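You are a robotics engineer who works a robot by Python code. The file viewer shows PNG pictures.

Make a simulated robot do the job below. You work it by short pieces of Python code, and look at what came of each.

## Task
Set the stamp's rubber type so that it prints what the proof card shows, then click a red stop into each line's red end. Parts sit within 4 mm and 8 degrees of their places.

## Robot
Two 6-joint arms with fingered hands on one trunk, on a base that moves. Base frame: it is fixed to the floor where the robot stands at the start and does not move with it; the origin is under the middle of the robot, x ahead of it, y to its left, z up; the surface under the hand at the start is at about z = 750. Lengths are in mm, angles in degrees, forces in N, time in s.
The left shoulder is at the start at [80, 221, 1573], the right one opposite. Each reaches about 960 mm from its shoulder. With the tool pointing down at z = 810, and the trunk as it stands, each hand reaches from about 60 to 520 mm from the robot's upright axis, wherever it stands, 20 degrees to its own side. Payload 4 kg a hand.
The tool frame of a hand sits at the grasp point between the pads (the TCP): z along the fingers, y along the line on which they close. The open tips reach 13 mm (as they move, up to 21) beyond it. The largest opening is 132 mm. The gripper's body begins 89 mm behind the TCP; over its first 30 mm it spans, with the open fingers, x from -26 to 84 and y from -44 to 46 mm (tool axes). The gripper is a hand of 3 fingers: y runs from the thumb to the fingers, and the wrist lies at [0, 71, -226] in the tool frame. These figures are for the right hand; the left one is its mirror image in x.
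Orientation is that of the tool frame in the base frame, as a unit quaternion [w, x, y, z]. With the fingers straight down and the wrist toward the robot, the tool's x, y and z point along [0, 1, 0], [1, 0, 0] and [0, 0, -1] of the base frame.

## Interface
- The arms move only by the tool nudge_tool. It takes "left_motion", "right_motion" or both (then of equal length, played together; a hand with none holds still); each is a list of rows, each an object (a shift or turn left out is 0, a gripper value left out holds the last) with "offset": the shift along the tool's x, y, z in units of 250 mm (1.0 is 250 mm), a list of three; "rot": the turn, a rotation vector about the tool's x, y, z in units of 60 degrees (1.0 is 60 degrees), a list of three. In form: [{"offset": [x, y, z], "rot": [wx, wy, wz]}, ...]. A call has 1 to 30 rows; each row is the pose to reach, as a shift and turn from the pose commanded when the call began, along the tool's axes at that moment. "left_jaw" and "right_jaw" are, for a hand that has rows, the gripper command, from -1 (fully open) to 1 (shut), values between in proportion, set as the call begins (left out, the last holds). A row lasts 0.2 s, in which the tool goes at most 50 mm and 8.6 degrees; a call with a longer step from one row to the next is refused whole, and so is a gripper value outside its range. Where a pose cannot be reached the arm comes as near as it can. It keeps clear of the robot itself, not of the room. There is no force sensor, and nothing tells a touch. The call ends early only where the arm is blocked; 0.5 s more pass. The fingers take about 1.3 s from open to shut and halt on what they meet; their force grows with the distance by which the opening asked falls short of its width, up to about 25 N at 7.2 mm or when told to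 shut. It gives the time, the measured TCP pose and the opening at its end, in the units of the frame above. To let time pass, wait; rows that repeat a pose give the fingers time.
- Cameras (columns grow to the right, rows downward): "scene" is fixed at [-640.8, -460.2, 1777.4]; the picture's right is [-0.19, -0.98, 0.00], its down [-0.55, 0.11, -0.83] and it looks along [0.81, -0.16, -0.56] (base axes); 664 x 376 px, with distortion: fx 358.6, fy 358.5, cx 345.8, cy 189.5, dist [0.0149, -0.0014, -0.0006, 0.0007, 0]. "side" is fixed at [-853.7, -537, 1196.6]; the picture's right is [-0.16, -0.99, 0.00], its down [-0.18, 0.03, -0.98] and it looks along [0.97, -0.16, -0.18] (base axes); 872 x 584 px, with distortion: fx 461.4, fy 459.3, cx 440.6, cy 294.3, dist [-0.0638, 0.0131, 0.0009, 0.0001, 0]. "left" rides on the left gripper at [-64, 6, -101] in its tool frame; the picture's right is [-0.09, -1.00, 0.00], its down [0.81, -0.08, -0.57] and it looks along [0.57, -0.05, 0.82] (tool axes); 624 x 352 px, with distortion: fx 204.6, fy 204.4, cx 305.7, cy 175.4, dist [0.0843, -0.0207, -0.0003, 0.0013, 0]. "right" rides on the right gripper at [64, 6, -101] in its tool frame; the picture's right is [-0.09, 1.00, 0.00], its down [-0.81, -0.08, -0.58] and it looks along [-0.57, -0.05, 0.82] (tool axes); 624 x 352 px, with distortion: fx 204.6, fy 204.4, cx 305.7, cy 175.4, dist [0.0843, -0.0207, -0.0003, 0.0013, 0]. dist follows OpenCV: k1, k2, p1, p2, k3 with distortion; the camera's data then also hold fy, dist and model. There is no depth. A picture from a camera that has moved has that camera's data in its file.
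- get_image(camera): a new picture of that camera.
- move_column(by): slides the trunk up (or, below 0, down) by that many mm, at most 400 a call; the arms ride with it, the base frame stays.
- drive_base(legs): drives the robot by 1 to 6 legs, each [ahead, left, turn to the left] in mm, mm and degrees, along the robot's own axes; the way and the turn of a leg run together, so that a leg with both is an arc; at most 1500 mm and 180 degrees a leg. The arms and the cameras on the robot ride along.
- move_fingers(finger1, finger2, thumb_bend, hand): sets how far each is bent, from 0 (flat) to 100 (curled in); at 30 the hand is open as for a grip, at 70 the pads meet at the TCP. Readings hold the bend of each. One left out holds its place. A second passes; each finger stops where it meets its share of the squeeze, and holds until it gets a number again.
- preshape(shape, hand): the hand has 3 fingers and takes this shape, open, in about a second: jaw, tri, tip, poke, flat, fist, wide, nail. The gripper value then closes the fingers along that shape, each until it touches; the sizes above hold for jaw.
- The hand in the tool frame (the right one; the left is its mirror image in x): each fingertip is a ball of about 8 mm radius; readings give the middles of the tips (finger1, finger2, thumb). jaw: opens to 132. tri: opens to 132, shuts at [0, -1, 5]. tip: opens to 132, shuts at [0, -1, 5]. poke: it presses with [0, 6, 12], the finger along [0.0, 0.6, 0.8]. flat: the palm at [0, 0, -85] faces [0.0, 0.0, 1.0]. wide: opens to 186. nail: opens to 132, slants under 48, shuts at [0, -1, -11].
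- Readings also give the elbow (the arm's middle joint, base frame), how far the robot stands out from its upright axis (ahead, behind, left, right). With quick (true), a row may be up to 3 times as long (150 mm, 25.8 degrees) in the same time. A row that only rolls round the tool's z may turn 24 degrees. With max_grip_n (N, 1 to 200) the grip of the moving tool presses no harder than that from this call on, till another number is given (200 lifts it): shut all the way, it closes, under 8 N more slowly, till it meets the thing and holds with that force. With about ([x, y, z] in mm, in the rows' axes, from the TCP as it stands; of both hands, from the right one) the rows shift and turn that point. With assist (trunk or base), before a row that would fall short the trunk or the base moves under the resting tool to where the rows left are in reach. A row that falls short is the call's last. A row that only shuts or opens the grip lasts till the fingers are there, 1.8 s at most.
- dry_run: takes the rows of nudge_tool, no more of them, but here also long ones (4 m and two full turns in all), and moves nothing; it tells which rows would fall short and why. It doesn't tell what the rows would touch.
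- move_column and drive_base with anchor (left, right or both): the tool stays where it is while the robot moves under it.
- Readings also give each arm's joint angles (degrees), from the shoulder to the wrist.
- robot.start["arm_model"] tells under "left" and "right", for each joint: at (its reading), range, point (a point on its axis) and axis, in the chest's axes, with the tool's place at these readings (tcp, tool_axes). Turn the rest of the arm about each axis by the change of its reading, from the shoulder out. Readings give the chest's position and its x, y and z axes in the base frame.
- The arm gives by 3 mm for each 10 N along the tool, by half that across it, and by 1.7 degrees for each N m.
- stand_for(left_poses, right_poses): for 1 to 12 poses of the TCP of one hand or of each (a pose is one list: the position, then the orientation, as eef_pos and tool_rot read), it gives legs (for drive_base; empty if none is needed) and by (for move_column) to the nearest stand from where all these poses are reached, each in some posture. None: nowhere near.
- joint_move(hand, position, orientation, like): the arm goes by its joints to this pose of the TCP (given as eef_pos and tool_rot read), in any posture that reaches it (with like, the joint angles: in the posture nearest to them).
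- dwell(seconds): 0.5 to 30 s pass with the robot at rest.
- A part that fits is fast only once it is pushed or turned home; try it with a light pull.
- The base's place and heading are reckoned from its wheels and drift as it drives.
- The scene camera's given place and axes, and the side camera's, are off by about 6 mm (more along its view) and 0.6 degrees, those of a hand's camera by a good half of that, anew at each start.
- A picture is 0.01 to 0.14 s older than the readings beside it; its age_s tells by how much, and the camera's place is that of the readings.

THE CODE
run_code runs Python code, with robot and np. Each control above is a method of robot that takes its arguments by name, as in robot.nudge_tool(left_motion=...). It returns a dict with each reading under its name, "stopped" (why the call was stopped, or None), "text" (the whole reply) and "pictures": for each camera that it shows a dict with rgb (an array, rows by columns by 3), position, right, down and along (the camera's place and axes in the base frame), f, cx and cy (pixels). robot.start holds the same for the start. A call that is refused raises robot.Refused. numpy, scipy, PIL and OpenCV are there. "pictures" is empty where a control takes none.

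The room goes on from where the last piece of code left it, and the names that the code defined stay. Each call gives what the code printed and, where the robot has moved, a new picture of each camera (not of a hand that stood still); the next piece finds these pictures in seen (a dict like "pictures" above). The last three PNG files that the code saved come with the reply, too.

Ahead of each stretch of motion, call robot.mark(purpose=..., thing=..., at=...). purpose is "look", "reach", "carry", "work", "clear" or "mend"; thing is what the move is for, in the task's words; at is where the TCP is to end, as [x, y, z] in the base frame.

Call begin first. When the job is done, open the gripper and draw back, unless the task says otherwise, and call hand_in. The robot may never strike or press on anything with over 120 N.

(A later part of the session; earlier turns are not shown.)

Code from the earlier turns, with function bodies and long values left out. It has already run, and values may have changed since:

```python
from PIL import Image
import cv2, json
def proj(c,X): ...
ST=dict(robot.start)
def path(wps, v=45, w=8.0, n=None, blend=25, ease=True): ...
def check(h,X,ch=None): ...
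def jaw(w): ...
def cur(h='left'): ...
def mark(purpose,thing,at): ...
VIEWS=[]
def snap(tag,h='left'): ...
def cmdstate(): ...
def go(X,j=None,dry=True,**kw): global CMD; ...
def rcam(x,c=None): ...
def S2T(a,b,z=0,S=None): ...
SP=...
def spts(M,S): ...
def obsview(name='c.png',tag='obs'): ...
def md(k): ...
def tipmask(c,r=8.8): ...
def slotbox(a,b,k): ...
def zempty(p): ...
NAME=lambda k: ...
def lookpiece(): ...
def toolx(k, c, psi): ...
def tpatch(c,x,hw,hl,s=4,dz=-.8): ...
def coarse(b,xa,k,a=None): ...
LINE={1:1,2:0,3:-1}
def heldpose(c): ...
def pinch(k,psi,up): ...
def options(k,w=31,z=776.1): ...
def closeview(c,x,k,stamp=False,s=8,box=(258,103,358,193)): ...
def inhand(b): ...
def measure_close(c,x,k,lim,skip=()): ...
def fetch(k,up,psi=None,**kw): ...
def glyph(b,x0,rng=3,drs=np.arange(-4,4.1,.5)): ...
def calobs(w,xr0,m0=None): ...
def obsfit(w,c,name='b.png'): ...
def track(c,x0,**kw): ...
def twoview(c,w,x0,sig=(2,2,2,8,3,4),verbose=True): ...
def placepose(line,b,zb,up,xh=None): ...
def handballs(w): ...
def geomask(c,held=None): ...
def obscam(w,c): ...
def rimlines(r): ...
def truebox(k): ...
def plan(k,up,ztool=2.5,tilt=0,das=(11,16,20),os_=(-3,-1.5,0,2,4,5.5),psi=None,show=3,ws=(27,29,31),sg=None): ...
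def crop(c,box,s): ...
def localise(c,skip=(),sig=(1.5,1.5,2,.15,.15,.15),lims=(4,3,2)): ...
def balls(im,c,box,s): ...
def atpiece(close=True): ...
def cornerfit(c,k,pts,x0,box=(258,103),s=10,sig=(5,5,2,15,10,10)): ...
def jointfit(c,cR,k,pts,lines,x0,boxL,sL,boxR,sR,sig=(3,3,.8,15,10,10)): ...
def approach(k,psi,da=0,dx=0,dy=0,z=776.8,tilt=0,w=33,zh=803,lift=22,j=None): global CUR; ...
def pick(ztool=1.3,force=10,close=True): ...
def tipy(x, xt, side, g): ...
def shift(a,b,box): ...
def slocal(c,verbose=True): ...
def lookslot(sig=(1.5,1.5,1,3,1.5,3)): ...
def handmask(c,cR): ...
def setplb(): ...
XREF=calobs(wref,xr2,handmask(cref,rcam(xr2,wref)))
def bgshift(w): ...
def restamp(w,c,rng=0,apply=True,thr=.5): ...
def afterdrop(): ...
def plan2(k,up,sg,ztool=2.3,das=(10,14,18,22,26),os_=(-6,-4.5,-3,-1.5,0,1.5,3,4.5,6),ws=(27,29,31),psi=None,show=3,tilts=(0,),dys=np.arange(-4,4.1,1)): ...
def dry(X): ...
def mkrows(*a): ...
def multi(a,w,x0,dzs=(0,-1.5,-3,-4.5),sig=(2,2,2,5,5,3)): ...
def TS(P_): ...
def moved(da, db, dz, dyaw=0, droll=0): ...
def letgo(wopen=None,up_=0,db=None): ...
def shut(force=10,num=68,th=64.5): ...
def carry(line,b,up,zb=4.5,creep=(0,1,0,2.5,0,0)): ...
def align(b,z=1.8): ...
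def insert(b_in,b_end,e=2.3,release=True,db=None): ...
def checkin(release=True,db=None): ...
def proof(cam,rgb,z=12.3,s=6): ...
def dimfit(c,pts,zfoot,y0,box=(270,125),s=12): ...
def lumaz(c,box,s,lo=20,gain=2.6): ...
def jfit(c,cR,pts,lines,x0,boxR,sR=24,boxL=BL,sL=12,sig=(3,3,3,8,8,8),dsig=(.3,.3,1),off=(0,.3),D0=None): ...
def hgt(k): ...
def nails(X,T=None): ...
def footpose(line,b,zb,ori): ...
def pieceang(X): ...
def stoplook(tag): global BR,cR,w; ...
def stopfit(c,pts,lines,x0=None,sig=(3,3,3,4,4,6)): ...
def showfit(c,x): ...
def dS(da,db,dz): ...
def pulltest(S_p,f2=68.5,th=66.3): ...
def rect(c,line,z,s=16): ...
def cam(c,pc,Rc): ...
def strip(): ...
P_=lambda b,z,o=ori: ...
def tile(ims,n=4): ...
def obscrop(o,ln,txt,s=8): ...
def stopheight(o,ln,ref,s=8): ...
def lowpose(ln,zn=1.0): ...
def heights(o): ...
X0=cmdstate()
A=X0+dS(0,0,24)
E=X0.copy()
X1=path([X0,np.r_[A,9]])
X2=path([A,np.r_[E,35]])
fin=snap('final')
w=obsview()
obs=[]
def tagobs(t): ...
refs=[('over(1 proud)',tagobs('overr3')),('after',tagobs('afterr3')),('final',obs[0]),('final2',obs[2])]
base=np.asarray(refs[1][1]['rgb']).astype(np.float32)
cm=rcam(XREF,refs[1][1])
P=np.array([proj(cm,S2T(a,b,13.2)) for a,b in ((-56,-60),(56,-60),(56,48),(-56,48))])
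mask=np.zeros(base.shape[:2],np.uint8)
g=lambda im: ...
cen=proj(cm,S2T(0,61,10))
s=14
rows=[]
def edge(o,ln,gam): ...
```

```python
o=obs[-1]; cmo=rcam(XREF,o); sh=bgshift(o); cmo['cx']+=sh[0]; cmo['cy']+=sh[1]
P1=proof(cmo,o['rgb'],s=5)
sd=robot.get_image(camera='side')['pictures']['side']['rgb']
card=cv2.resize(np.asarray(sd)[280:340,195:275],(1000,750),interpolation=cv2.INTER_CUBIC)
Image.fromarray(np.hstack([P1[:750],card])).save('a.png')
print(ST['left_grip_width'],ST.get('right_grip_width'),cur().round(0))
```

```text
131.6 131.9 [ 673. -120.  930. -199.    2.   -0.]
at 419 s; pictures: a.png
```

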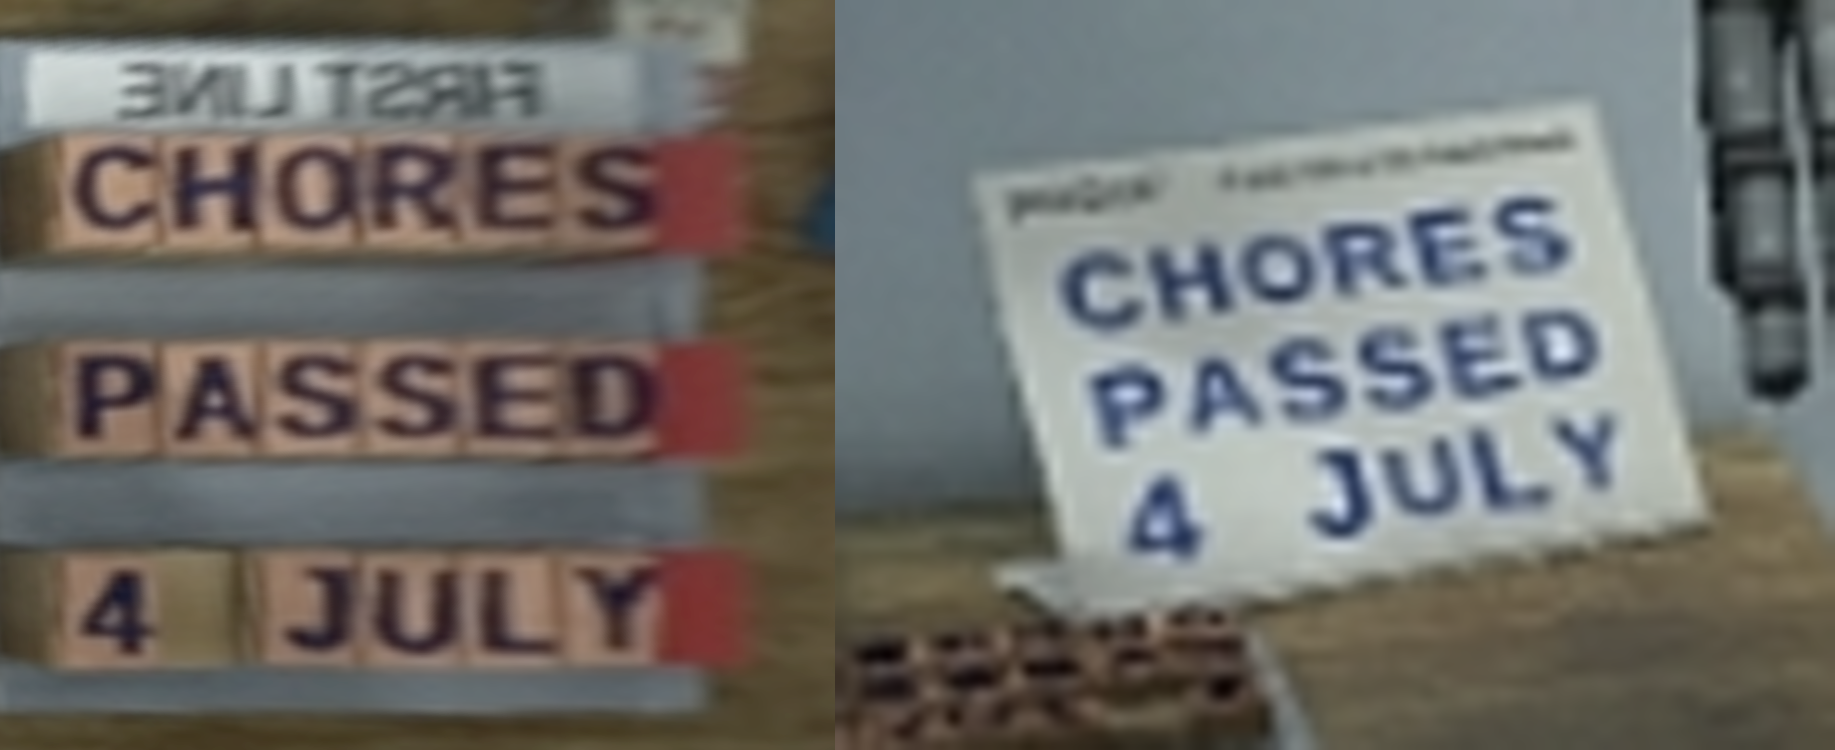

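Request:
hand_in()

```text
Handed in.
```

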